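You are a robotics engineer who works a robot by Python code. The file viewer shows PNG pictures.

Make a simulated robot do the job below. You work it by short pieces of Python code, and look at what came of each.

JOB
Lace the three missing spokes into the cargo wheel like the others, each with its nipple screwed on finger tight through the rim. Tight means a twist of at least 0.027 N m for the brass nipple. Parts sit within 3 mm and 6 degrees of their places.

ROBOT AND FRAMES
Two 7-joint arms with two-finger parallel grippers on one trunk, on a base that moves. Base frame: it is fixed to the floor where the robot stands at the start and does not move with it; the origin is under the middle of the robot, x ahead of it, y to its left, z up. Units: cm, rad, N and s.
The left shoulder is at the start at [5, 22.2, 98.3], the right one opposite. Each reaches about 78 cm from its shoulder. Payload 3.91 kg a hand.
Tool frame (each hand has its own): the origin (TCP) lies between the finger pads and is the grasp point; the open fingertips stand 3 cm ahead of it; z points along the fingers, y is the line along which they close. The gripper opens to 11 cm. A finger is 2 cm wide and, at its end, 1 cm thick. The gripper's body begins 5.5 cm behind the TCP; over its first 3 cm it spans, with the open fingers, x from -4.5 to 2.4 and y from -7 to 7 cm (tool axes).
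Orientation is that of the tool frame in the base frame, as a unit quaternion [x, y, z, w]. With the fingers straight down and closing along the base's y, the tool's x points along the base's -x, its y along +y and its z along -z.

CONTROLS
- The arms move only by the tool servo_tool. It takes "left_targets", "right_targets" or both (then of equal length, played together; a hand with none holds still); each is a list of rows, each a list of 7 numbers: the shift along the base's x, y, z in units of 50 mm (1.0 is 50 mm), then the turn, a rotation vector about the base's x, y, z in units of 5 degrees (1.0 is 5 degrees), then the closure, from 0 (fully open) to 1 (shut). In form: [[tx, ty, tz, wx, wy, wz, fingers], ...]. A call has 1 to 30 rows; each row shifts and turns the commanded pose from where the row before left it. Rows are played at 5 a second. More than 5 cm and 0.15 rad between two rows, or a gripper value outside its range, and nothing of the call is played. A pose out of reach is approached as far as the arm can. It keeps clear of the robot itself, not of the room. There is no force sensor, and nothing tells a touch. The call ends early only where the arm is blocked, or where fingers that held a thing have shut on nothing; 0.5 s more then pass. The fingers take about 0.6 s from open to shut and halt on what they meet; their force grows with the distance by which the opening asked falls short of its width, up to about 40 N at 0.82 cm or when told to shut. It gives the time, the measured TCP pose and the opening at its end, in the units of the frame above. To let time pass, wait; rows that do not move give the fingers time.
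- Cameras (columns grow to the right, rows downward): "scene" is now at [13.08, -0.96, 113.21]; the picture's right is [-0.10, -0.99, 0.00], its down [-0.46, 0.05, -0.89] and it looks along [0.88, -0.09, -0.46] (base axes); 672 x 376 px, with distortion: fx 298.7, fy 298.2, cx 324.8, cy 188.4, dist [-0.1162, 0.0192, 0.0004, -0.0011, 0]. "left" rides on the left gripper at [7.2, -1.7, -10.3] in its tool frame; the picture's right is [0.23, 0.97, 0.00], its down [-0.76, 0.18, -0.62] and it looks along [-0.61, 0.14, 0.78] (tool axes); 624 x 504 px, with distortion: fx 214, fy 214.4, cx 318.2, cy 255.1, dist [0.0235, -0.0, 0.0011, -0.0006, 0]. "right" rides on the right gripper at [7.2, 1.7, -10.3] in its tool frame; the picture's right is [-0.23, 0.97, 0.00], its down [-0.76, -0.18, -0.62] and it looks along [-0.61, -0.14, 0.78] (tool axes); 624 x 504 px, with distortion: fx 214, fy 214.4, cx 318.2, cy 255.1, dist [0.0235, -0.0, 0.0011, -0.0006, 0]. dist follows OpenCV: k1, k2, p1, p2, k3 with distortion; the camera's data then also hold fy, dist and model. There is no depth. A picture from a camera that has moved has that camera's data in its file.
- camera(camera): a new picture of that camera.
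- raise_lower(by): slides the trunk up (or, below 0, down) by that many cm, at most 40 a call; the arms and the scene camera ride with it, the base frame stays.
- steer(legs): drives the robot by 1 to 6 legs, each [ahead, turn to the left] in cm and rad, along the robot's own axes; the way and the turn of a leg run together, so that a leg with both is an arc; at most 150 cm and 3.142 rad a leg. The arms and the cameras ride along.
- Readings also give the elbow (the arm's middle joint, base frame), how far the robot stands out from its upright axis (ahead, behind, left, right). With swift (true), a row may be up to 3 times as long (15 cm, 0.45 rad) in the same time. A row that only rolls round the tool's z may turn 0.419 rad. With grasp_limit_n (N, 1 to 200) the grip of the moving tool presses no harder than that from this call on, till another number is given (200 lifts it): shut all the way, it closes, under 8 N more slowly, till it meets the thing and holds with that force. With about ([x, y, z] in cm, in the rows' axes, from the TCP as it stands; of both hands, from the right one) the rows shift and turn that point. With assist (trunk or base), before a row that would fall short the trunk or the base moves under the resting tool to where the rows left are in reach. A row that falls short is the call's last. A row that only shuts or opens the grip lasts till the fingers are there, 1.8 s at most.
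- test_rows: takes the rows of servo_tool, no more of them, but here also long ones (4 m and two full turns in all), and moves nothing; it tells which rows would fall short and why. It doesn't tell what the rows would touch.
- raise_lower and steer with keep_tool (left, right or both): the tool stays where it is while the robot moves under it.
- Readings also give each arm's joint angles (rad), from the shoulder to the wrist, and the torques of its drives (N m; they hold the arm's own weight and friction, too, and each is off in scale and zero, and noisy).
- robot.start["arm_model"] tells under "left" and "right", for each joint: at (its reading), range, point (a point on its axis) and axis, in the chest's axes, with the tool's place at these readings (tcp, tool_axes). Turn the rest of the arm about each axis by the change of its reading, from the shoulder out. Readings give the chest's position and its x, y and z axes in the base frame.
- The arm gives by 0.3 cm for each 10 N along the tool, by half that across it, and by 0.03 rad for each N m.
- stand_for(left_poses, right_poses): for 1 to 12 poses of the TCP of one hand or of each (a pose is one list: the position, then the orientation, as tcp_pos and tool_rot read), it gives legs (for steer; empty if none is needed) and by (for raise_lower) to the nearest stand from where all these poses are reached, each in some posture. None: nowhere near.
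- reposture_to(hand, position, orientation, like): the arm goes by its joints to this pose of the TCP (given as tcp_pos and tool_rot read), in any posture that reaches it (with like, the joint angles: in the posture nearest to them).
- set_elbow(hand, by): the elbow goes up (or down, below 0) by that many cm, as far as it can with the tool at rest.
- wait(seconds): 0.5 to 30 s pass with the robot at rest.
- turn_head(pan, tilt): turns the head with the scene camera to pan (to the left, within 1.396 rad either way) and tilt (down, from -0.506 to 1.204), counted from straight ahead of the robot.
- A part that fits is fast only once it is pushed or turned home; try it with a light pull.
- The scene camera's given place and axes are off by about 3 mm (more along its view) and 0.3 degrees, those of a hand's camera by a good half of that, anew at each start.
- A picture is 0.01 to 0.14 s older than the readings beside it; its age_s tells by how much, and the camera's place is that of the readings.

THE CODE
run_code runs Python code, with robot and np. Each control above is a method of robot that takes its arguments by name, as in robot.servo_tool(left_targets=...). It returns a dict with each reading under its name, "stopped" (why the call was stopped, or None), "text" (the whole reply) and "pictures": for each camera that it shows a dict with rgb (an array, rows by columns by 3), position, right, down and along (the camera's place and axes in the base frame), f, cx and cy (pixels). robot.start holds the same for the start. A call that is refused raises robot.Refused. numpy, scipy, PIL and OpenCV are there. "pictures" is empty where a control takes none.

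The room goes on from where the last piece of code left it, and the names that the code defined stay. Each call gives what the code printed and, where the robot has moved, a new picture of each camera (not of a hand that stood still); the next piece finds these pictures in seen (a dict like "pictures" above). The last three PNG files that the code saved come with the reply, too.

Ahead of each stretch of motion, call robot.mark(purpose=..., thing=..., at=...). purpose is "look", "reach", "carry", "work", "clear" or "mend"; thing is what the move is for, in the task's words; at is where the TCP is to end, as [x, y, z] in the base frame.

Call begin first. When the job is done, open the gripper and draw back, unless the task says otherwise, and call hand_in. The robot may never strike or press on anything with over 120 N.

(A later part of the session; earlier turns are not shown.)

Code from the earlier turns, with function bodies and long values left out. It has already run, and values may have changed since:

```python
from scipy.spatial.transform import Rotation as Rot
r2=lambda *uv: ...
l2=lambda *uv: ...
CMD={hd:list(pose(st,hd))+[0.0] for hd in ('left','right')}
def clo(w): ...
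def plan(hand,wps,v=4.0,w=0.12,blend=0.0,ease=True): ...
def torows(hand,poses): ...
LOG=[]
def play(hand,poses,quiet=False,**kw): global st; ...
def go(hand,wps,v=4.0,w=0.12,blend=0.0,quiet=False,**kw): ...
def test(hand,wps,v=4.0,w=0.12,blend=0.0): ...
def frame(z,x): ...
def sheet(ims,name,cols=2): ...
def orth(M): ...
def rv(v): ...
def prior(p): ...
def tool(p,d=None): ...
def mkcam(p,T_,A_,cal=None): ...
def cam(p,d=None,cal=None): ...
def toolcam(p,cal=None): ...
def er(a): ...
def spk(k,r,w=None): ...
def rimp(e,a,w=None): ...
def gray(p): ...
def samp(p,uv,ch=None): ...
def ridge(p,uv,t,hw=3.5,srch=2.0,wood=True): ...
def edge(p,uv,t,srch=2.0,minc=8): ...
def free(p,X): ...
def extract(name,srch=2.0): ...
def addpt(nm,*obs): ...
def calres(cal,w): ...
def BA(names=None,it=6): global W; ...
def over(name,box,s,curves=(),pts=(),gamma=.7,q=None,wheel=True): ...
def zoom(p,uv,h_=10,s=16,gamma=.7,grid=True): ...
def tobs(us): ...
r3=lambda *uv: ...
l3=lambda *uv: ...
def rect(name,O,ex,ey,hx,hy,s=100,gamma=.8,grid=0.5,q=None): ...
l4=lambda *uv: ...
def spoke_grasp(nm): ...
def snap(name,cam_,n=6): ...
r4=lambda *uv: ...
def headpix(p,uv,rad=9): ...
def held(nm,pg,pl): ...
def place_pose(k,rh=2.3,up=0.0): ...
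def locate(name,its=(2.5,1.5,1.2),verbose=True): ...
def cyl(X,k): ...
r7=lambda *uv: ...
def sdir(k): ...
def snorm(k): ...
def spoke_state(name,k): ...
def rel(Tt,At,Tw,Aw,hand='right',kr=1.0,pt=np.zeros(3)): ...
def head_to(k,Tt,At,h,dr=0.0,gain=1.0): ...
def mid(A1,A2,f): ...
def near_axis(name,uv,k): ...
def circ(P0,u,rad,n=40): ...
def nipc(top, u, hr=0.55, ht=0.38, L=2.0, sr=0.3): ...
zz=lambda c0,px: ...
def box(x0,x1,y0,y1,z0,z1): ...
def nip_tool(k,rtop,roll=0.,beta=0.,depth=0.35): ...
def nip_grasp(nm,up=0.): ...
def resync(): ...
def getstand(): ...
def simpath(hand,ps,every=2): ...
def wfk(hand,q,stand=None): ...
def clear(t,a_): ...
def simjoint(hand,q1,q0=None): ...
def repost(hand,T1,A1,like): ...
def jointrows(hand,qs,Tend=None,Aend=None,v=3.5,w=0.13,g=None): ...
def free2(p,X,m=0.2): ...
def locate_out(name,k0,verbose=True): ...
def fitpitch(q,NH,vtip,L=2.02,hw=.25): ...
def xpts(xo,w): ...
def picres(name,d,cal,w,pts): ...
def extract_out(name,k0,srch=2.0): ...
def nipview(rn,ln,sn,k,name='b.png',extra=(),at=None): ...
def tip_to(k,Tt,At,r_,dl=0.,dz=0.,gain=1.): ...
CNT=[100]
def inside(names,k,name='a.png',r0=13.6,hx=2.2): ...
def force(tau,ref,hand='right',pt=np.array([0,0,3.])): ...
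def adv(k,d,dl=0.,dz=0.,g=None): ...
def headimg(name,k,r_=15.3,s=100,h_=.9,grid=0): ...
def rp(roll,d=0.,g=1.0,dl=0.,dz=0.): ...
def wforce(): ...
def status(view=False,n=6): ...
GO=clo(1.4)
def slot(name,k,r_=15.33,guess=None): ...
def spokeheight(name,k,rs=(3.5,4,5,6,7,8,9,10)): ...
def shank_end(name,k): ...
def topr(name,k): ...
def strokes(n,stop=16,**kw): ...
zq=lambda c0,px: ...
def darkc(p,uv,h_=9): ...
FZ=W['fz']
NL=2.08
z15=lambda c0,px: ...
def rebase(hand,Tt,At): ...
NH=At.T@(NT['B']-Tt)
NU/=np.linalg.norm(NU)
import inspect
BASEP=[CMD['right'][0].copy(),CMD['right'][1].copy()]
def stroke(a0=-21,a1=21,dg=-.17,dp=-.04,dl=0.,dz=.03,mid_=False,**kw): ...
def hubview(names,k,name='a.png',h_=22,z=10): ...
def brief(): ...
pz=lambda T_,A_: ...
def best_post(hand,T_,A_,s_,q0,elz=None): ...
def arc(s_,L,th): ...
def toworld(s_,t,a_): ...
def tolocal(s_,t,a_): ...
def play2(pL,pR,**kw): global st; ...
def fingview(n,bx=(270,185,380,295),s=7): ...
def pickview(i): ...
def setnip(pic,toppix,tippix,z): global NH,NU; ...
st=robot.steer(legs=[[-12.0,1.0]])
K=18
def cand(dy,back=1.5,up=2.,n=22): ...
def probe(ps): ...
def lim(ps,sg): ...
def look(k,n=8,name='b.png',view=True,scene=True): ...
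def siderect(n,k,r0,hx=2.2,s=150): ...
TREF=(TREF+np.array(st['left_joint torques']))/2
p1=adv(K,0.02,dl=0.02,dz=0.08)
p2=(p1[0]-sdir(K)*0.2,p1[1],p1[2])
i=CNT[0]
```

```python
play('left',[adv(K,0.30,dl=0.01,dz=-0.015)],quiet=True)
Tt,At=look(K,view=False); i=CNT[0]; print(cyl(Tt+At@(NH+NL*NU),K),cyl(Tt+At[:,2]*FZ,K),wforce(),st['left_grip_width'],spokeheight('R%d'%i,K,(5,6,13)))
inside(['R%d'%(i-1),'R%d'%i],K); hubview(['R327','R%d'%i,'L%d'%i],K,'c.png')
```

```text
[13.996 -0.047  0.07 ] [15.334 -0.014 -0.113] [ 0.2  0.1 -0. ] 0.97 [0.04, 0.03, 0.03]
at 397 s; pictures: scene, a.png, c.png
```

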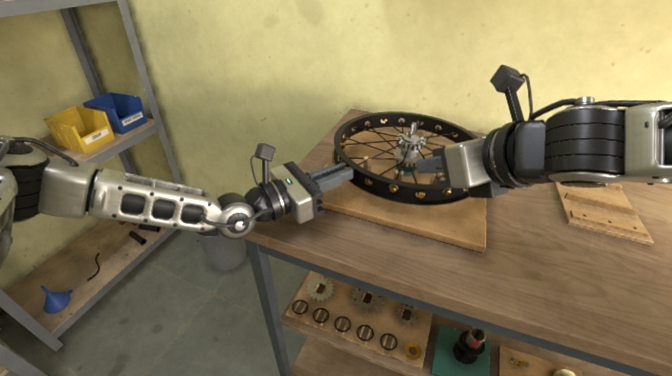

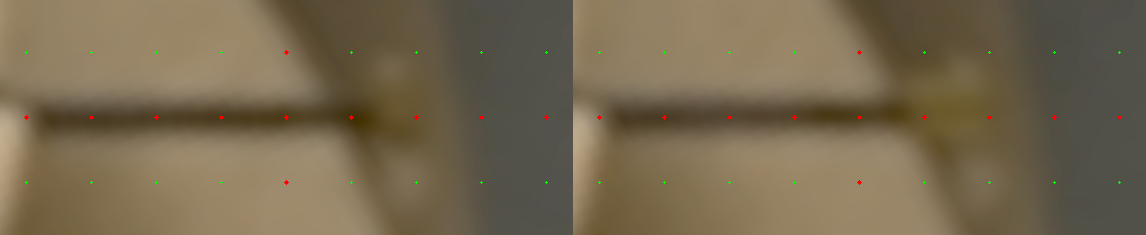

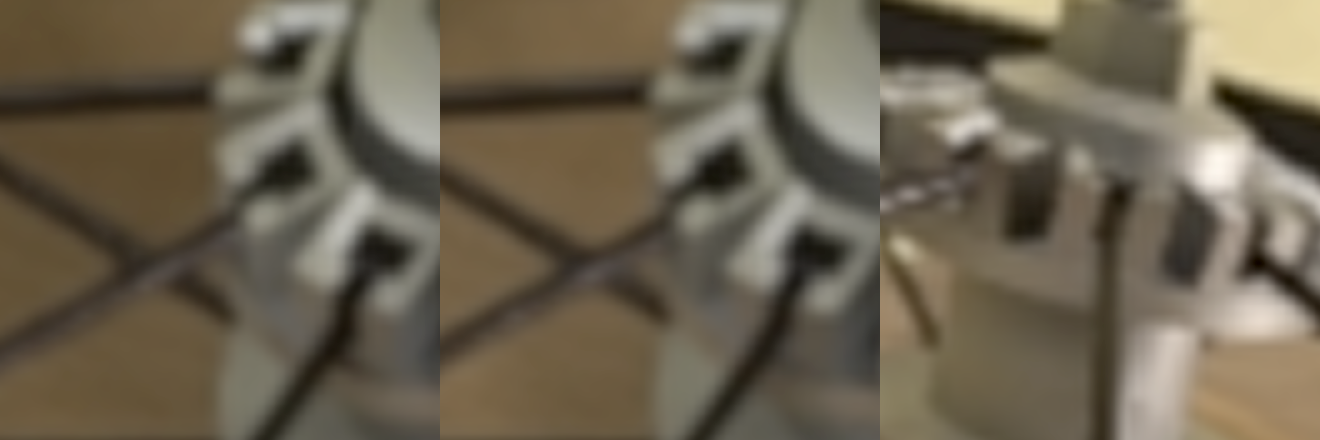

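```python
TREF=(TREF*2+np.array(st['left_joint torques']))/3
play('left',[adv(K,0.55,dl=0.01,dz=-0.03)],quiet=True)
Tt,At=look(K,view=False); i=CNT[0]; print(cyl(Tt+At@(NH+NL*NU),K),cyl(Tt+At[:,2]*FZ,K),wforce(),st['left_grip_width'],spokeheight('R%d'%i,K,(5,6,13)),slot('L%d'%i,K),topr('L%d'%i,K),shank_end('R%d'%i,K))
inside(['R%d'%(i-1),'R%d'%i],K); sheet([headimg('L%d'%j,K,s=130,grid=.5) for j in (i-1,i)],'b.png',6)
```

```text
[13.526 -0.068  0.006] [14.863 -0.033 -0.178] [1.7 0.4 0. ] 0.97 [0.03, 0.01, 0.06] (137, 0.29, -0.02) 15.551 13.5
at 397 s; pictures: scene, left, a.png, b.png
```

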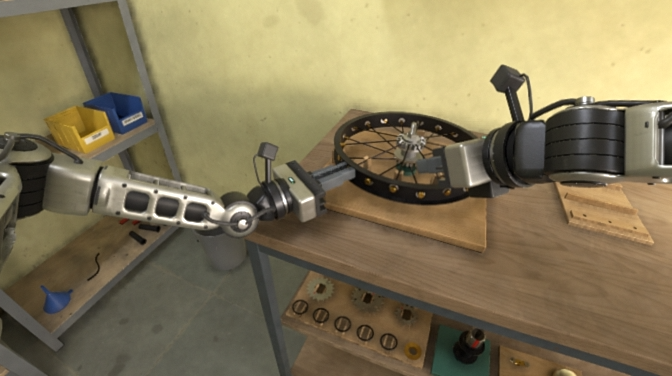

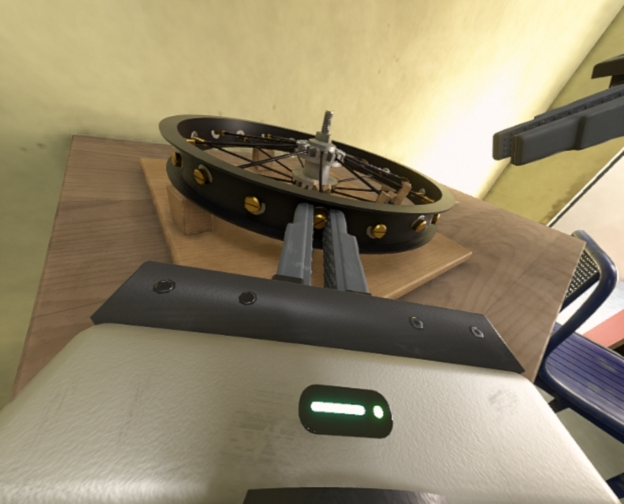

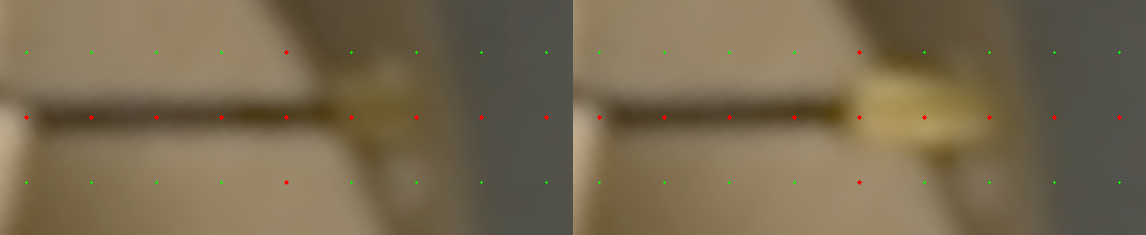

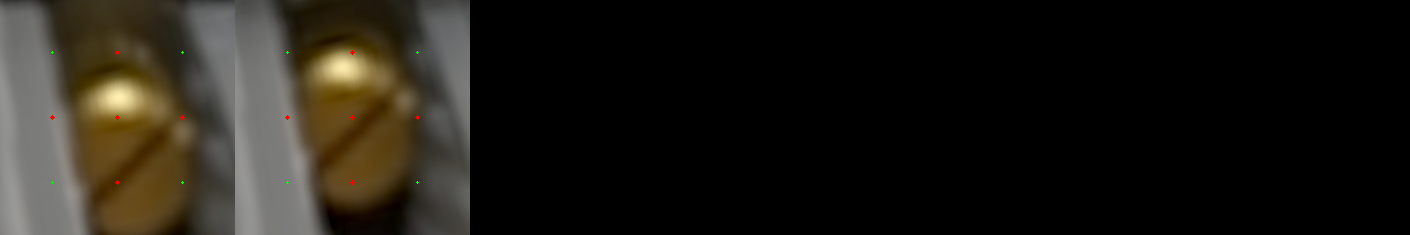

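```python
def status(view=False,n=6):
    Tt,At=look(K,n,view=view,scene=view); return Tt,At
def brief():
    Tt,At=status(); i=CNT[0]
    print(i,'roll %.1f'%np.rad2deg(Rot.from_matrix(BASEP[1].T@At).as_rotvec()[2]),'slot',slot('L%d'%i,K),'tips',cyl(Tt+At[:,2]*FZ,K).round(2),'w',st['left_grip_width'],'F',wforce(),'t7',st['left_joint torques'][6],'top',topr('L%d'%i,K),'end',shank_end('R%d'%i,K),'h',spokeheight('R%d'%i,K,(4.5,5,6,13)))
src=inspect.getsource(strokes).replace("'R%d'","'X%d'").replace("'L%d'","'R%d'").replace("'X%d'","'L%d'").replace("right_","left_").replace("K,(4,))","K,(5,6))")
exec(src); SRC_STROKES=src
BASEP=[CMD['left'][0].copy(),CMD['left'][1].copy()]
robot.mark(purpose='work',thing='third nipple: screw it onto its spoke',at=[float(x) for x in BASEP[0]])
play('left',[rp(9,.07,1,.03,0),rp(19,.07,1,.03,0)],quiet=True); brief(); i=CNT[0]
inside(['R%d'%(i-1),'R%d'%i],K); sheet([headimg('L%d'%j,K,s=130,grid=.5) for j in (i-1,i)],'b.png',6)
print(st['left_joint angles'])
```

```text
335 roll 19.2 slot (159, 0.29, -0.02) tips [14.88 -0.06 -0.14] w 0.97 F [ 1.9  1.1 -0. ] t7 0.04 top 15.524 end 13.499 h [0.08, 0.07, 0.07, 0.07]
[1.382, 1.018, -1.967, 1.775, -1.482, -0.602, -0.614]
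at 398 s; pictures: scene, left, a.png, b.png
```

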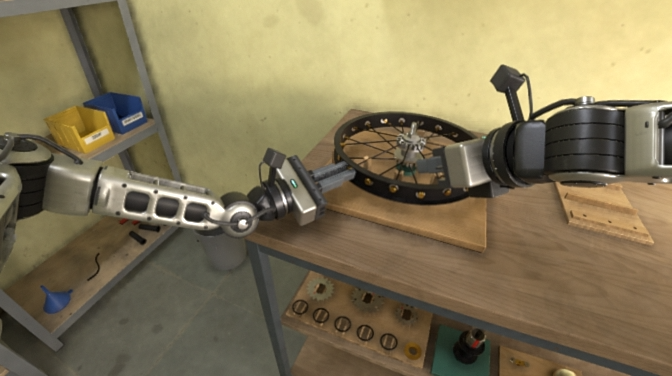

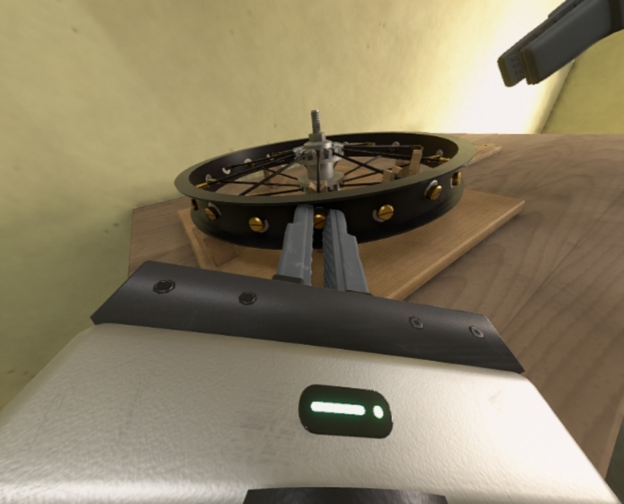

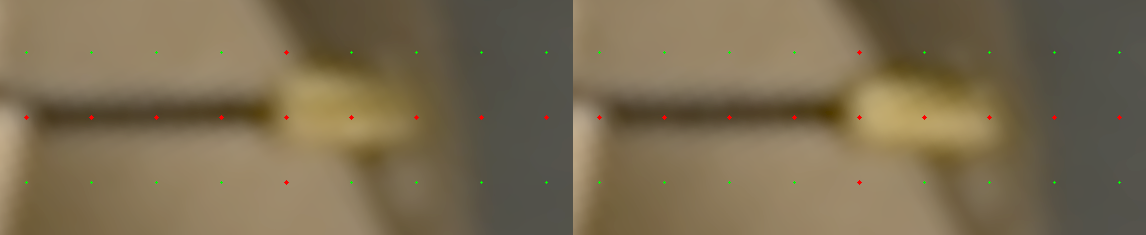

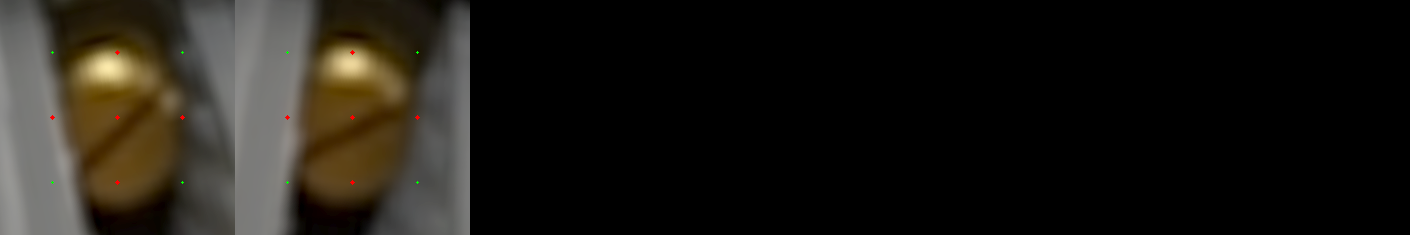

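```python
def stroke(a0=-21,a1=21,dg=-.17,dp=-.04,dl=0.,dz=.03,mid_=False,**kw):
    cur=CMD['left']; r0=np.rad2deg(Rot.from_matrix(BASEP[1].T@cur[1]).as_rotvec()[2])
    e_=rp(a0,dg,GO,dl,dz); n=max(2,int(np.ceil(np.linalg.norm(e_[0]-cur[0])/.125)))
    play('left',[(cur[0],cur[1],GO)]+[(cur[0]+(e_[0]-cur[0])*f,rp(r0+(a0-r0)*f)[1],GO) for f in np.arange(1,n+1)/n],quiet=True)
    if mid_: status()
    play('left',[rp(a0,dg,1,dl,dz)]+[rp(a0+(a1-a0)*f,min(dp,dg+.36*f),1,dl,dz) for f in (1/3,2/3,1)],quiet=True,**kw)
    return status()
ANG=[159]
strokes(2,stop=16,dg=-.22,dp=-.02,dl=.05,dz=.03,grasp_limit_n=5)
i=CNT[0]; inside(['R%d'%j for j in range(i-3,i+1)],K)
```

```text
337 slot (149, 0.32) (186, 0.29) gain 37 top 15.617 15.521 end 13.518 13.398 tips [15.05  0.04 -0.04] [14.88  0.04 -0.13] w 1.07 F [ 0.5  0.7 -0.1] h [0.06, 0.04]
339 slot (180, 0.36) (216, 0.36) gain 36 top 15.545 15.477 end 13.4 13.401 tips [15.02  0.08 -0.04] [14.97  0.02 -0.07] w 0.99 F [1.9 1.3 0.8] h [0.01, -0.01]
at 404 s; pictures: scene, b.png, a.png
```

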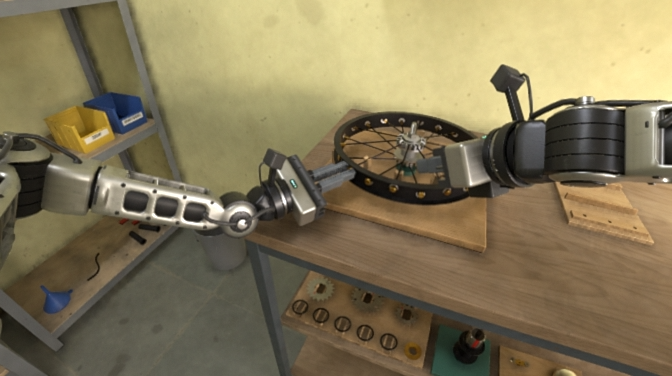

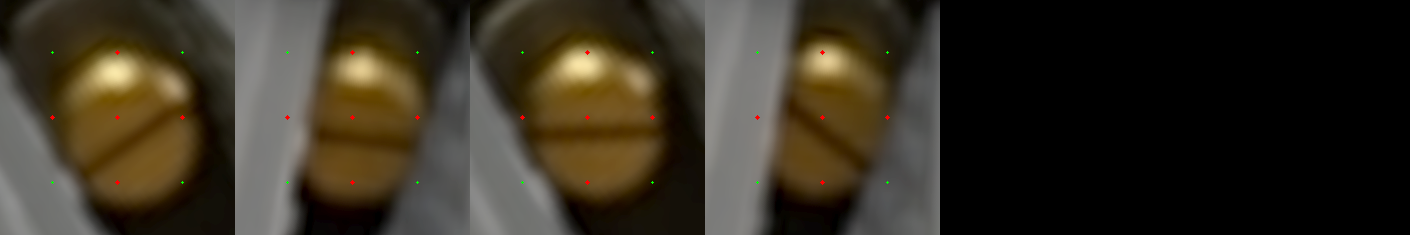

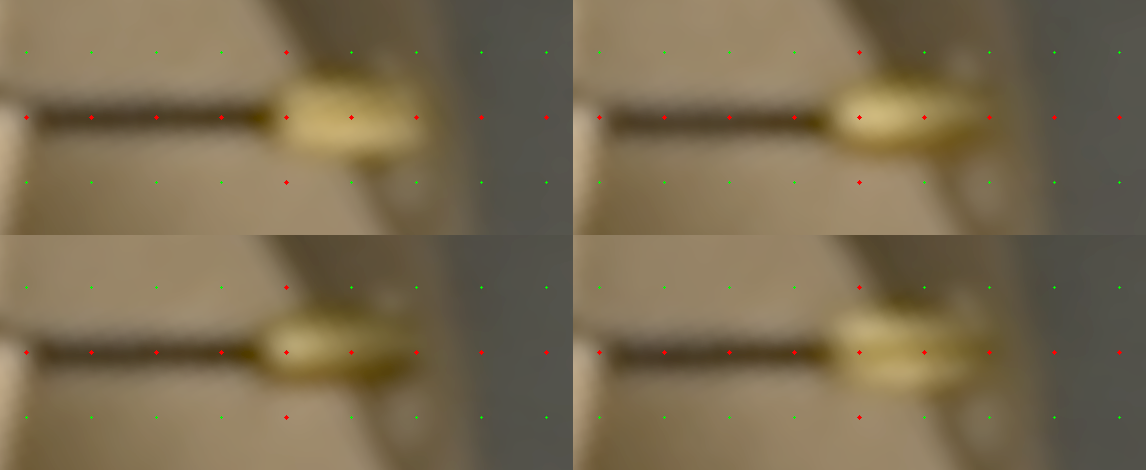

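```python
strokes(11,stop=16,dg=-.13,dp=-.03,dl=.02,dz=-.01,grasp_limit_n=5)
print(ANG,st['left_joint angles'])
```

```text
341 slot (210, 0.24) (252, 0.26) gain 42 top 15.467 15.537 end 13.367 13.349 tips [14.96 -0.05 -0.11] [14.89 -0.02 -0.16] w 1.02 F [1.  0.6 0.1] h [0.06, 0.05]
343 slot (239, 0.06) (292, 0.04) gain 38 top 15.409 15.458 end 13.386 13.333 tips [14.97 -0.   -0.03] [14.92 -0.05 -0.12] w 0.97 F [-1.4  0.4  0.3] h [0.06, 0.05]
345 slot (283, 0.28) (327, 0.29) gain 44 top 15.516 15.526 end 13.385 13.391 tips [15.02 -0.04 -0.15] [14.91 -0.06 -0.22] w 1.07 F [1.  0.2 0.3] h [0.06, 0.04]
347 slot (318, 0.34) (364, 0.38) gain 46 top 15.479 15.536 end 13.396 13.321 tips [14.93 -0.06 -0.16] [14.93 -0.07 -0.15] w 1.03 F [-0.7  0.7 -0.1] h [0.07, 0.07]
349 slot (359, 0.34) (402, 0.37) gain 43 top 15.485 15.538 end 13.332 13.344 tips [14.97  0.03 -0.15] [14.89  0.   -0.18] w 0.99 F [ 1.9  1.4 -0.1] h [0.06, 0.03]
351 slot (390, 0.29) (424, 0.25) gain 34 top 15.481 15.522 end 13.35 13.333 tips [14.92  0.07 -0.15] [14.89 -0.05 -0.2 ] w 1.03 F [ 3.1  0.5 -0.3] h [0.08, 0.06]
353 slot (414, 0.09) (460, 0.02) gain 38 top 15.387 15.432 end 13.379 13.32 tips [14.98 -0.01 -0.15] [14.93 -0.06 -0.16] w 0.99 F [ 2.  -0.9 -0.5] h [0.06, 0.03]
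355 slot (461, 0.22) (497, 0.2) gain 36 top 15.437 15.499 end 13.323 13.348 tips [14.96  0.05 -0.14] [14.91 -0.08 -0.2 ] w 0.98 F [ 1.6  1.1 -1.8] h [0.01, 0.0]
357 slot (494, 0.32) (541, 0.29) gain 47 top 15.414 15.486 end 13.369 13.328 tips [14.97  0.03 -0.17] [14.91 -0.06 -0.23] w 0.96 F [ 1.2  1.  -0.3] h [0.05, 0.04]
359 slot (530, 0.31) (570, 0.36) gain 40 top 15.465 15.47 end 13.325 13.314 tips [14.96 -0.04 -0.2 ] [14.89  0.   -0.21] w 1.07 F [ 1.   1.1 -0.3] h [0.05, 0.01]
361 slot (560, 0.29) (608, 0.18) gain 48 top 15.455 15.472 end 13.323 13.331 tips [14.97 -0.01 -0.21] [14.93 -0.04 -0.25] w 1.03 F [ 0.7  0.4 -0.1] h [0.04, 0.04]
[159, 186, 216, 252, 285, 327, 364, 402, 424, 457, 497, 541, 570, 608] [1.379, 1.018, -1.969, 1.772, -1.492, -0.611, -0.641]
at 435 s; pictures: scene, b.png
```

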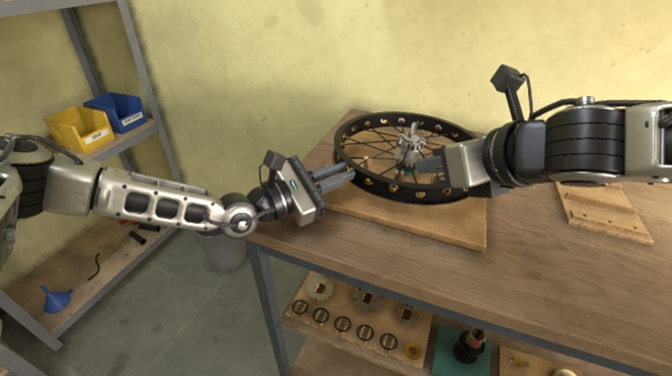

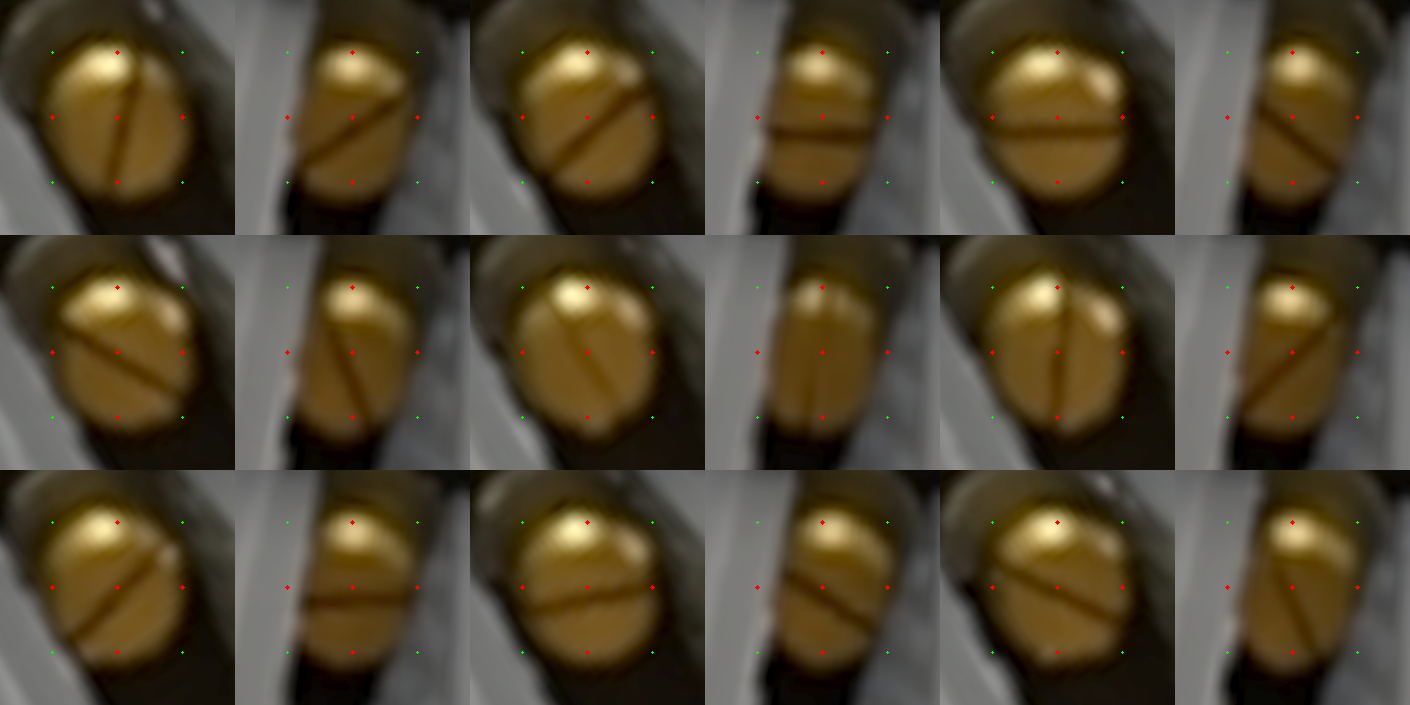

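```python
strokes(13,stop=16,dg=-.09,dp=-.04,dl=.04,dz=.05,grasp_limit_n=5)
print(ANG[-14:],st['left_joint angles'])
```

```text
363 slot (591, 0.09) (643, 0.07) gain 38 top 15.344 15.311 end 13.379 13.299 tips [14.87  0.   -0.1 ] [14.87 -0.04 -0.1 ] w 1.0 F [ 0.4  0.4 -0.1] h [0.09, 0.07]
365 slot (639, 0.23) (673, 0.24) gain 34 top 15.379 15.436 end 13.328 13.38 tips [14.88 -0.02 -0.12] [14.88 -0.05 -0.09] w 0.99 F [ 1.4  0.6 -0.7] h [0.08, 0.07]
367 slot (670, 0.3) (707, 0.31) gain 37 top 15.42 15.529 end 13.375 13.39 tips [14.89 -0.04 -0.09] [14.92 -0.06 -0.1 ] w 0.97 F [-1.8  0.4 -0.1] h [0.09, 0.07]
369 slot (701, 0.33) (739, 0.33) gain 38 top 15.505 15.456 end 13.407 13.408 tips [14.89 -0.02 -0.08] [14.88 -0.06 -0.08] w 1.05 F [-0.5 -0.4  0.1] h [0.1, 0.09]
371 slot (729, 0.31) (772, 0.32) gain 43 top 15.481 15.52 end 13.417 13.425 tips [14.91 -0.07 -0.13] [14.89 -0.05 -0.12] w 1.04 F [1.  1.  0.2] h [0.07, 0.07]
373 slot (779, 0.05) (812, 0.06) gain 38 top 15.437 15.455 end 13.447 13.369 tips [14.89  0.04 -0.14] [14.89 -0.05 -0.19] w 0.97 F [1.3 1.  0.1] h [0.09, 0.07]
375 slot (810, 0.2) (847, 0.19) gain 37 top 15.405 15.321 end 13.336 13.33 tips [14.9  -0.09 -0.17] [14.89 -0.08 -0.09] w 1.03 F [-0.  -0.2  0.5] h [0.07, 0.08]
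377 slot (840, 0.29) (882, 0.29) gain 42 top 15.4 15.448 end 13.308 13.367 tips [14.92 -0.1  -0.03] [14.91 -0.02 -0.05] w 0.96 F [ 0.7 -1.7  0.5] h [0.08, 0.07]
379 slot (871, 0.36) (908, 0.4) gain 37 top 15.401 15.383 end 13.346 13.262 tips [15.03 -0.07 -0.02] [14.93 -0.02 -0.07] w 1.04 F [2.3 0.4 0. ] h [0.09, 0.07]
381 slot (900, 0.34) (930, 0.35) gain 30 top 15.334 15.387 end 13.258 13.258 tips [15.01 -0.08 -0.04] [14.98 -0.04 -0.04] w 0.97 F [-1.  -0.4 -0.4] h [0.1, 0.1]
383 slot (927, 0.28) (963, 0.25) gain 36 top 15.293 15.344 end 13.247 13.26 tips [15.   -0.04 -0.03] [14.95 -0.04 -0.06] w 1.03 F [-0.8  0.7  0.4] h [0.08, 0.06]
385 slot (968, 0.1) (998, 0.02) gain 38 top 15.305 15.283 end 13.291 13.243 tips [15.01 -0.06 -0.03] [14.98 -0.03 -0.03] w 1.01 F [-0.8 -0.2  0.3] h [0.07, 0.07]
387 slot (1005, 0.14) (1035, 0.22) gain 30 top 15.303 15.345 end 13.235 13.275 tips [15.01 -0.09  0.  ] [14.95 -0.04 -0.  ] w 0.97 F [ 2.  -2.   0.3] h [0.07, 0.06]
[608, 641, 673, 707, 739, 772, 805, 847, 882, 908, 930, 963, 1006, 1035] [1.395, 1.019, -1.981, 1.78, -1.473, -0.614, -0.66]
at 472 s; pictures: scene, b.png
```

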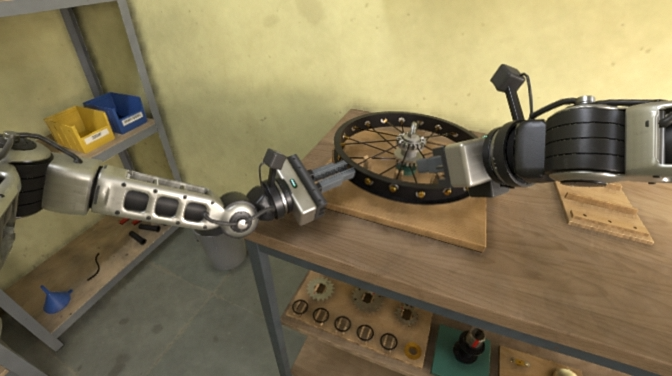

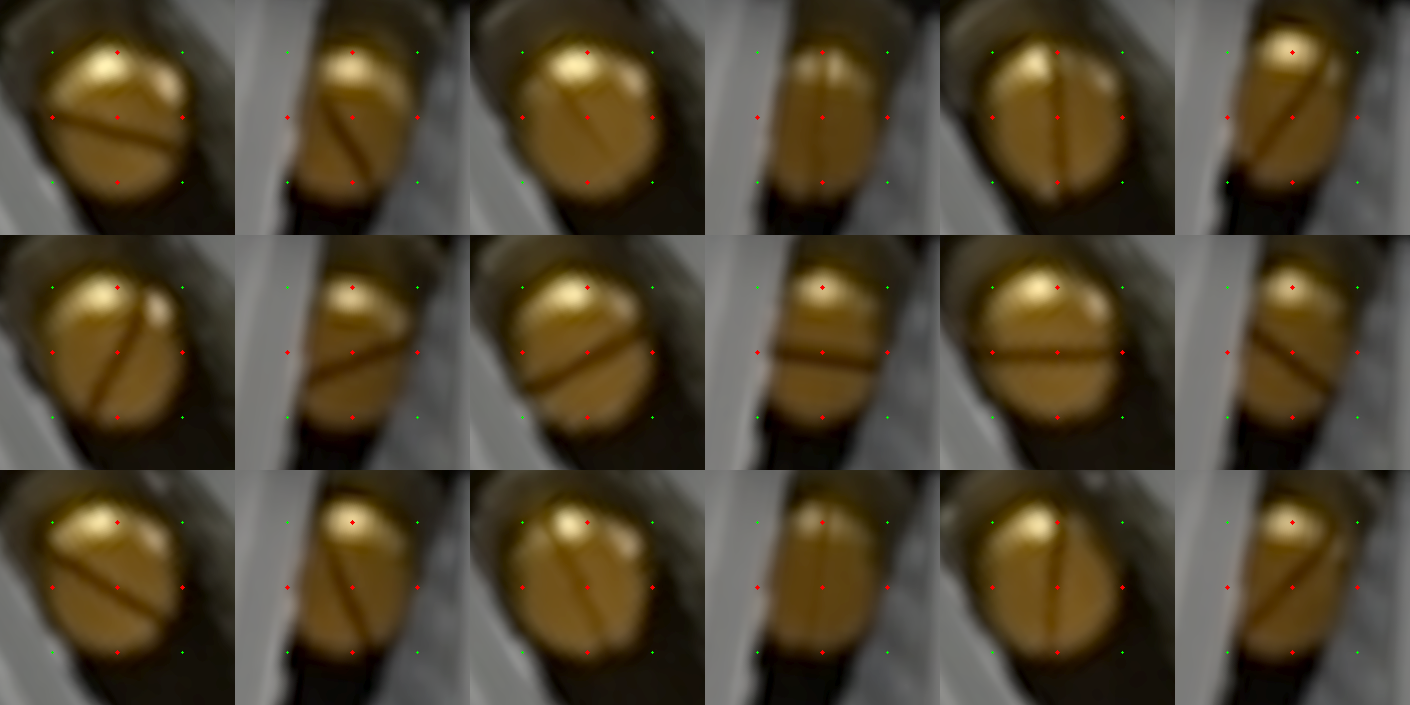

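```python
strokes(7,stop=18,dg=-.02,dp=.0,dl=.08,dz=-.04,grasp_limit_n=5)
print(ANG[-14:],st['left_joint angles'])
```

```text
389 slot (1037, 0.34) (1072, 0.38) gain 35 top 15.306 15.268 end 13.266 13.276 tips [14.93 -0.03 -0.08] [14.91 -0.09 -0.06] w 0.97 F [-0.1 -0.2  0.7] h [0.08, 0.08]
391 slot (1063, 0.36) (1109, 0.36) gain 46 top 15.33 15.363 end 13.275 13.24 tips [14.92 -0.1  -0.07] [14.92 -0.04 -0.04] w 0.96 F [-1.3 -0.4 -0. ] h [0.08, 0.06]
393 slot (1107, 0.29) (1134, 0.3) gain 27 top 15.323 15.328 end 13.231 13.27 tips [14.95 -0.1  -0.1 ] [14.91 -0.02 -0.09] w 1.05 F [-0.  -1.2 -2.1] h [0.07, 0.06]
395 slot (1134, 0.12) (1176, 0.07) gain 38 top 15.222 15.269 end 13.289 13.248 tips [14.92 -0.03 -0.14] [14.89 -0.08 -0.11] w 0.97 F [-1.5  0.3  0.1] h [0.07, 0.07]
397 slot (1182, 0.24) (1214, 0.26) gain 32 top 15.307 15.329 end 13.234 13.25 tips [14.92 -0.09 -0.15] [14.92 -0.08 -0.11] w 1.0 F [-0.5 -0.3 -1.6] h [0.07, 0.07]
399 slot (1207, 0.34) (1235, 0.32) gain 28 top 15.306 15.345 end 13.27 13.263 tips [14.94 -0.09 -0.13] [14.91 -0.02 -0.1 ] w 1.02 F [ 0.1 -1.1 -0.8] h [0.07, 0.05]
401 slot (1233, 0.34) (1268, 0.34) gain 35 top 15.288 15.357 end 13.289 13.232 tips [14.91 -0.05 -0.16] [14.91 -0.09 -0.13] w 1.0 F [-0.  -2.2 -0.3] h [0.08, 0.07]
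[847, 882, 908, 930, 963, 1006, 1035, 1072, 1109, 1134, 1172, 1214, 1235, 1268] [1.37, 1.019, -1.955, 1.773, -1.484, -0.607, -0.654]
at 491 s; pictures: scene, b.png
```

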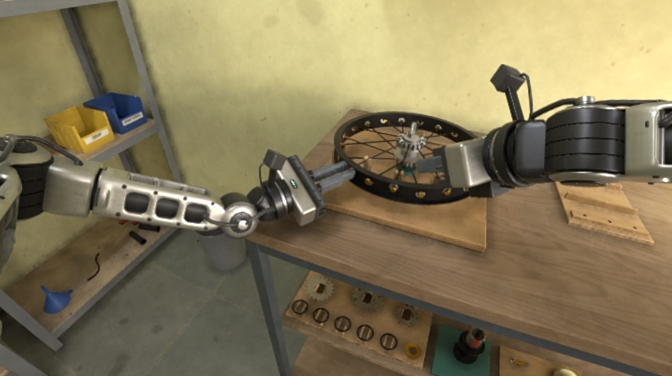

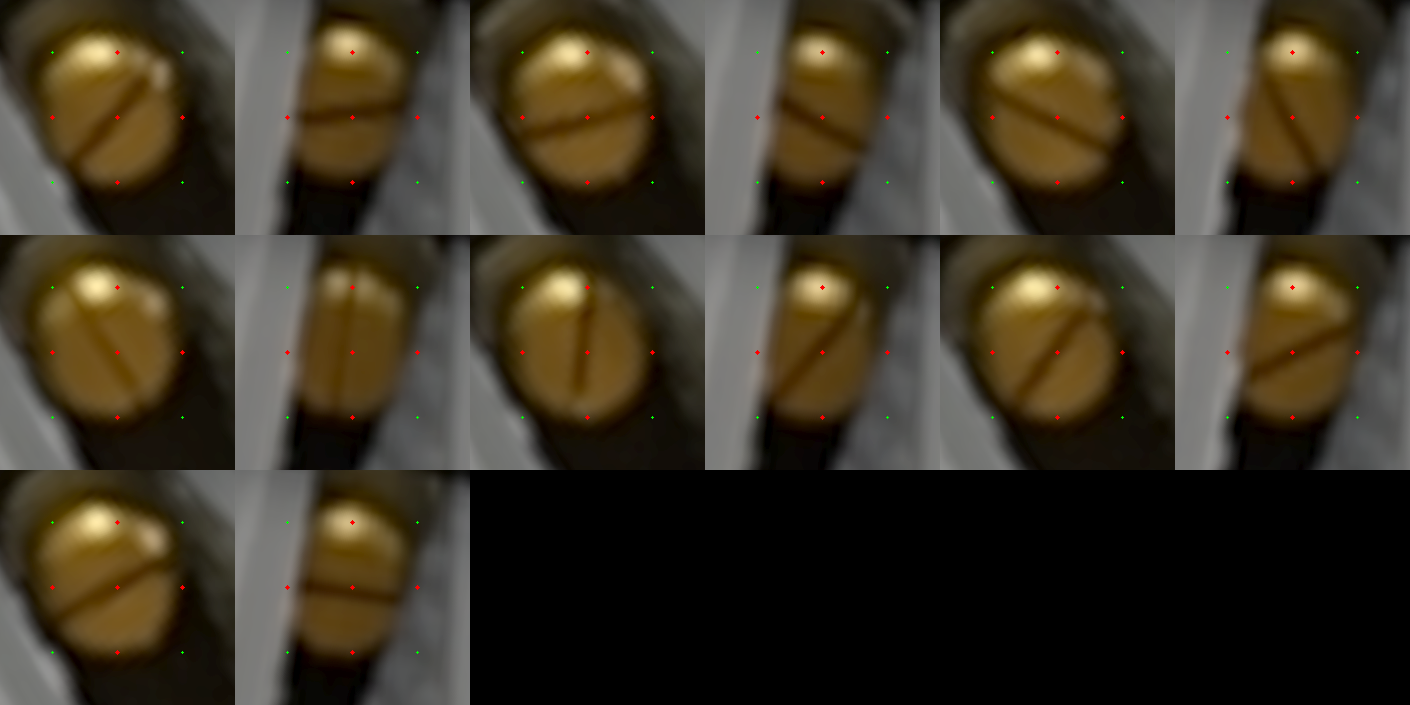

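```python
strokes(7,stop=18,dg=-.01,dp=.0,dl=.13,dz=-.02,grasp_limit_n=5)
print(ANG[-8:]); i=CNT[0]
for j in range(i-5,i+1): print(j,spokeheight('R%d'%j,K,(4.5,5,6,13)))
def pocket(n,k,s=130):
    v_=spk(k,3)-cam(n)['position']; e=np.cross(sdir(k),v_); e/=np.linalg.norm(e); e*=np.sign(e[2])
    return rect(n,spk(k,3.),sdir(k),e,1.6,1.,s,grid=.5,gamma=.7)
sheet([pocket('R%d'%j,K) for j in (327,339,361,371,381,401,i-1,i)],'a.png',3)
```

```text
403 slot (1266, 0.32) (1305, 0.32) gain 39 top 15.3 15.389 end 13.261 13.311 tips [14.91 -0.02 -0.08] [14.94 -0.05 -0.1 ] w 0.99 F [-0.3 -0.1 -0.1] h [0.08, 0.07]
405 slot (1301, 0.22) (1333, 0.24) gain 32 top 15.306 15.359 end 13.304 13.267 tips [14.93 -0.07 -0.15] [14.92 -0.03 -0.16] w 1.05 F [-0.8 -0.2 -0.3] h [0.08, 0.06]
407 slot (1327, 0.11) (1369, 0.05) gain 38 top 15.283 15.28 end 13.275 13.246 tips [14.9  -0.11 -0.12] [14.89 -0.08 -0.1 ] w 1.05 F [-0.4  0.2  0. ] h [0.08, 0.07]
409 slot (1369, 0.26) (1413, 0.29) gain 44 top 15.328 15.322 end 13.263 13.273 tips [14.92 -0.06 -0.07] [14.91 -0.07 -0.1 ] w 0.95 F [0.8 1.  0. ] h [0.07, 0.07]
411 slot (1411, 0.35) (1440, 0.35) gain 29 top 15.262 15.341 end 13.311 13.244 tips [14.87  0.06 -0.04] [14.88  0.05 -0.09] w 1.02 F [ 3.6 -0.3 -1.2] h [0.07, 0.05]
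413 slot (1433, 0.34) (1477, 0.37) gain 44 top 15.316 15.264 end 13.262 13.265 tips [14.88  0.02 -0.12] [14.87  0.01 -0.11] w 1.06 F [ 3.6 -0.1  0.3] h [0.08, 0.07]
415 slot (1468, 0.33) (1505, 0.2) gain 37 top 15.319 15.349 end 13.229 13.3 tips [14.87  0.04 -0.06] [14.89 -0.03 -0.06] w 0.97 F [ 3.1 -0.3 -0.7] h [0.08, 0.07]
[1268, 1305, 1333, 1365, 1413, 1440, 1477, 1505]
410 [0.06, 0.06, 0.05, 0.04]
411 [0.08, 0.07, 0.05, -0.03]
412 [0.06, 0.05, 0.04, 0.03]
413 [0.08, 0.08, 0.07, 0.02]
414 [0.06, 0.07, 0.05, 0.03]
415 [0.08, 0.08, 0.07, 0.04]
at 512 s; pictures: scene, b.png, a.png
```

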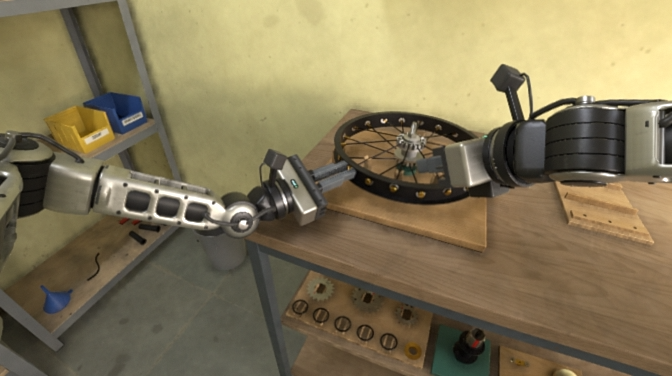

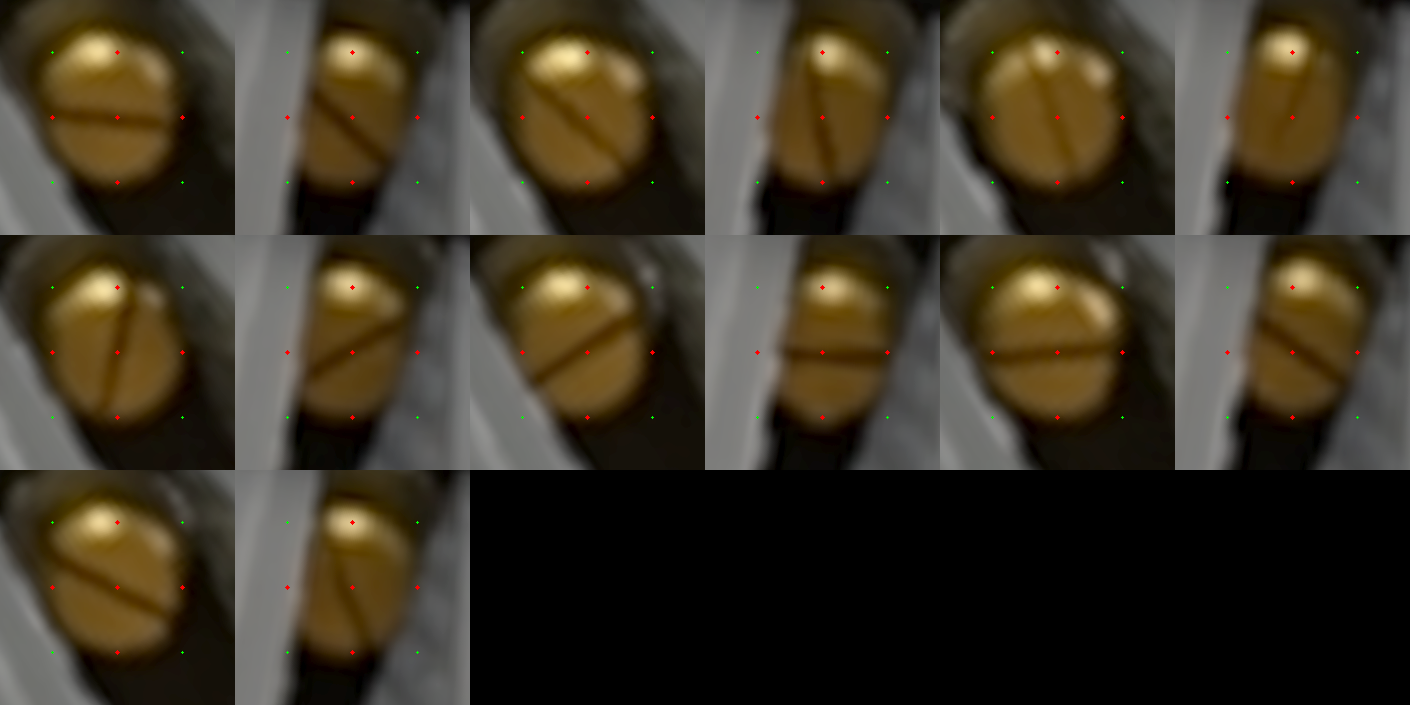

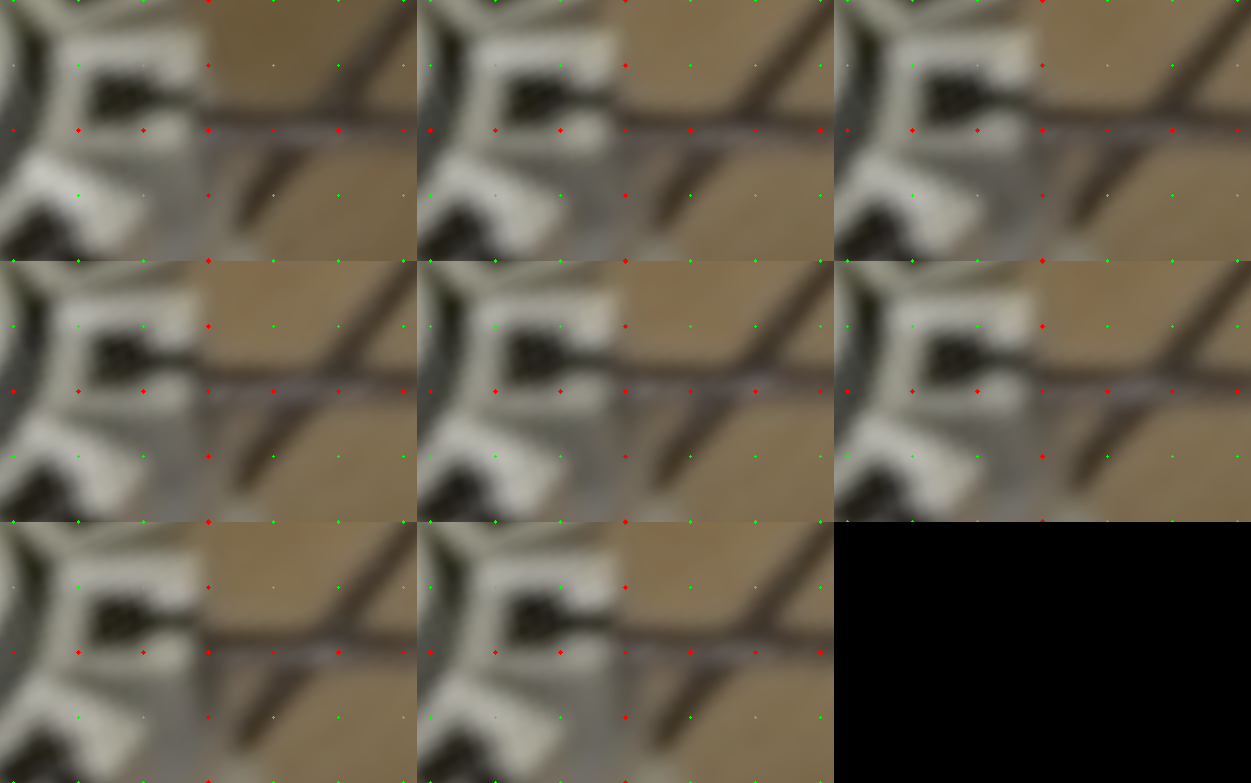

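```python
strokes(3,stop=24,dg=-.04,dp=-.03,dl=.11,dz=-.04,grasp_limit_n=5)
print(ANG[-8:]); i=CNT[0]
for j in range(i-5,i+1): print(j,spokeheight('R%d'%j,K,(4.5,5,6,13)))
sheet([pocket('R%d'%j,K) for j in range(i-5,i+1)],'a.png',2)
```

```text
417 slot (1508, 0.11) (1558, 0.03) gain 38 top 15.281 15.243 end 13.313 13.287 tips [14.87 -0.02 -0.1 ] [14.88  0.03 -0.05] w 1.01 F [ 3.6 -0.5 -1. ] h [0.08, 0.06]
419 slot (1539, 0.29) (1582, 0.22) gain 43 top 15.368 15.272 end 13.29 13.318 tips [14.89  0.06 -0.12] [14.88 -0.01 -0.09] w 1.0 F [ 0.2 -0.2 -0.1] h [0.1, 0.1]
421 slot (1569, 0.37) (1583, 0.24) gain 14 top 15.32 15.338 end 13.296 13.313 tips [14.87  0.01 -0.07] [14.89  0.04 -0.03] w 1.05 F [ 0.7 -0.9 -1.5] h [0.15, 0.12]

[1365, 1413, 1440, 1477, 1505, 1546, 1582, 1583]
416 [0.08, 0.07, 0.05, 0.04]
417 [0.08, 0.08, 0.06, 0.0]
418 [0.05, 0.05, 0.02, -0.01]
419 [0.13, 0.1, 0.1, 0.06]
420 [0.05, 0.05, 0.04, 0.02]
421 [0.16, 0.15, 0.12, 0.01]
at 520 s; pictures: scene, b.png, a.png
```

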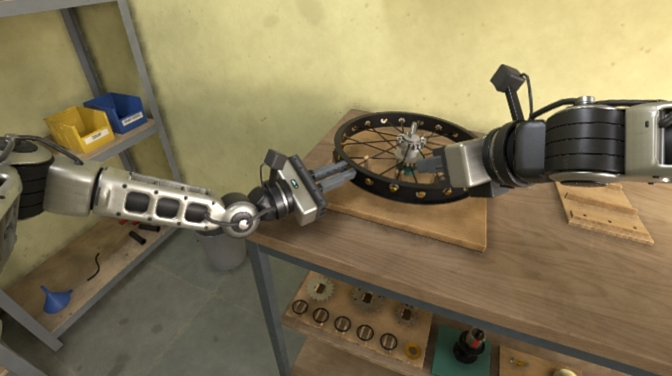

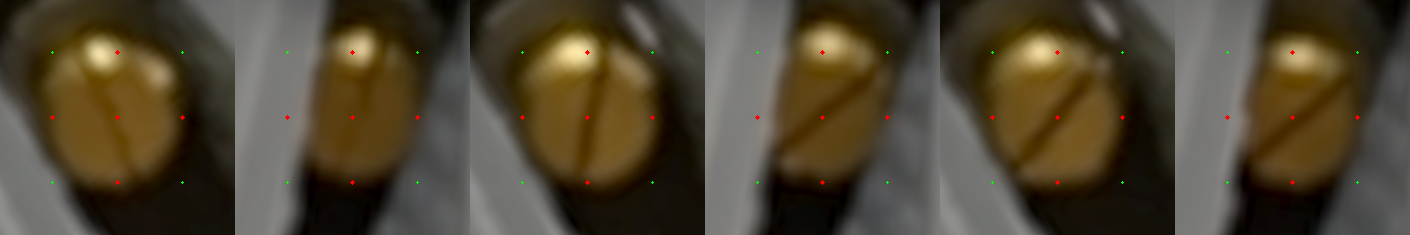

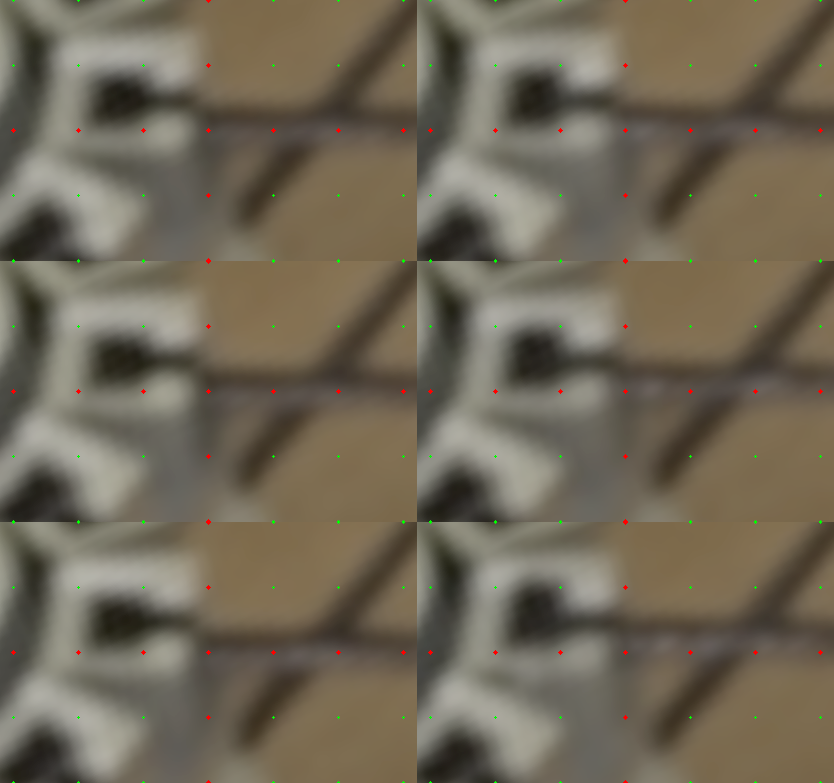

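```python
dg,dl,dz=-.03,.10,-.06
cur=CMD['left']
play('left',[(cur[0],cur[1],GO),rp(0,dg,GO,dl,dz),rp(-21,dg,GO,dl,dz)],quiet=True); brief()
play('left',[rp(-21,dg,1,dl,dz),rp(-7,dg,1,dl,dz),rp(7,dg,1,dl,dz),rp(21,dg,1,dl,dz)],quiet=True,grasp_limit_n=6.5); brief()
i=CNT[0]; sheet([pocket('R%d'%j,K) for j in range(i-3,i+1)],'a.png',2); sheet([headimg('L%d'%j,K,s=130,grid=.5) for j in [334]+list(range(i-3,i+1))],'b.png',6)
print([round(l[6][6],2) for l in LOG[-90:] if l[1][2]==1])
```

```text
422 roll -20.9 slot (130, 0.34, 0.1) tips [14.88 -0.03 -0.1 ] w 1.36 F [ 4.7 -0.7 -0.3] t7 0.06 top 15.269 end 13.278 h [0.03, 0.03, 0.02, 0.04]
423 roll 21.0 slot (157, 0.28, 0.05) tips [14.87  0.02 -0.13] w 0.98 F [-0.6  0.6  0. ] t7 -0.04 top 15.323 end 13.281 h [0.16, 0.17, 0.14, 0.0]
[0.01, 0.04, 0.01, -0.01, 0.05, -0.02, 0.04, 0.02, -0.01, -0.01, 0.0, -0.01, 0.03, 0.07, 0.06, 0.05, -0.03, 0.06, 0.0, 0.02, 0.05, 0.04, -0.03, -0.02, -0.03, -0.03, -0.01, -0.05, -0.01, -0.01, 0.03, 0.01, -0.05, -0.03, 0.02, 0.0, -0.03, 0.02, 0.04, -0.04, -0.05, -0.03, -0.01, -0.02, 0.04, -0.04]
at 523 s; pictures: scene, a.png, b.png
```

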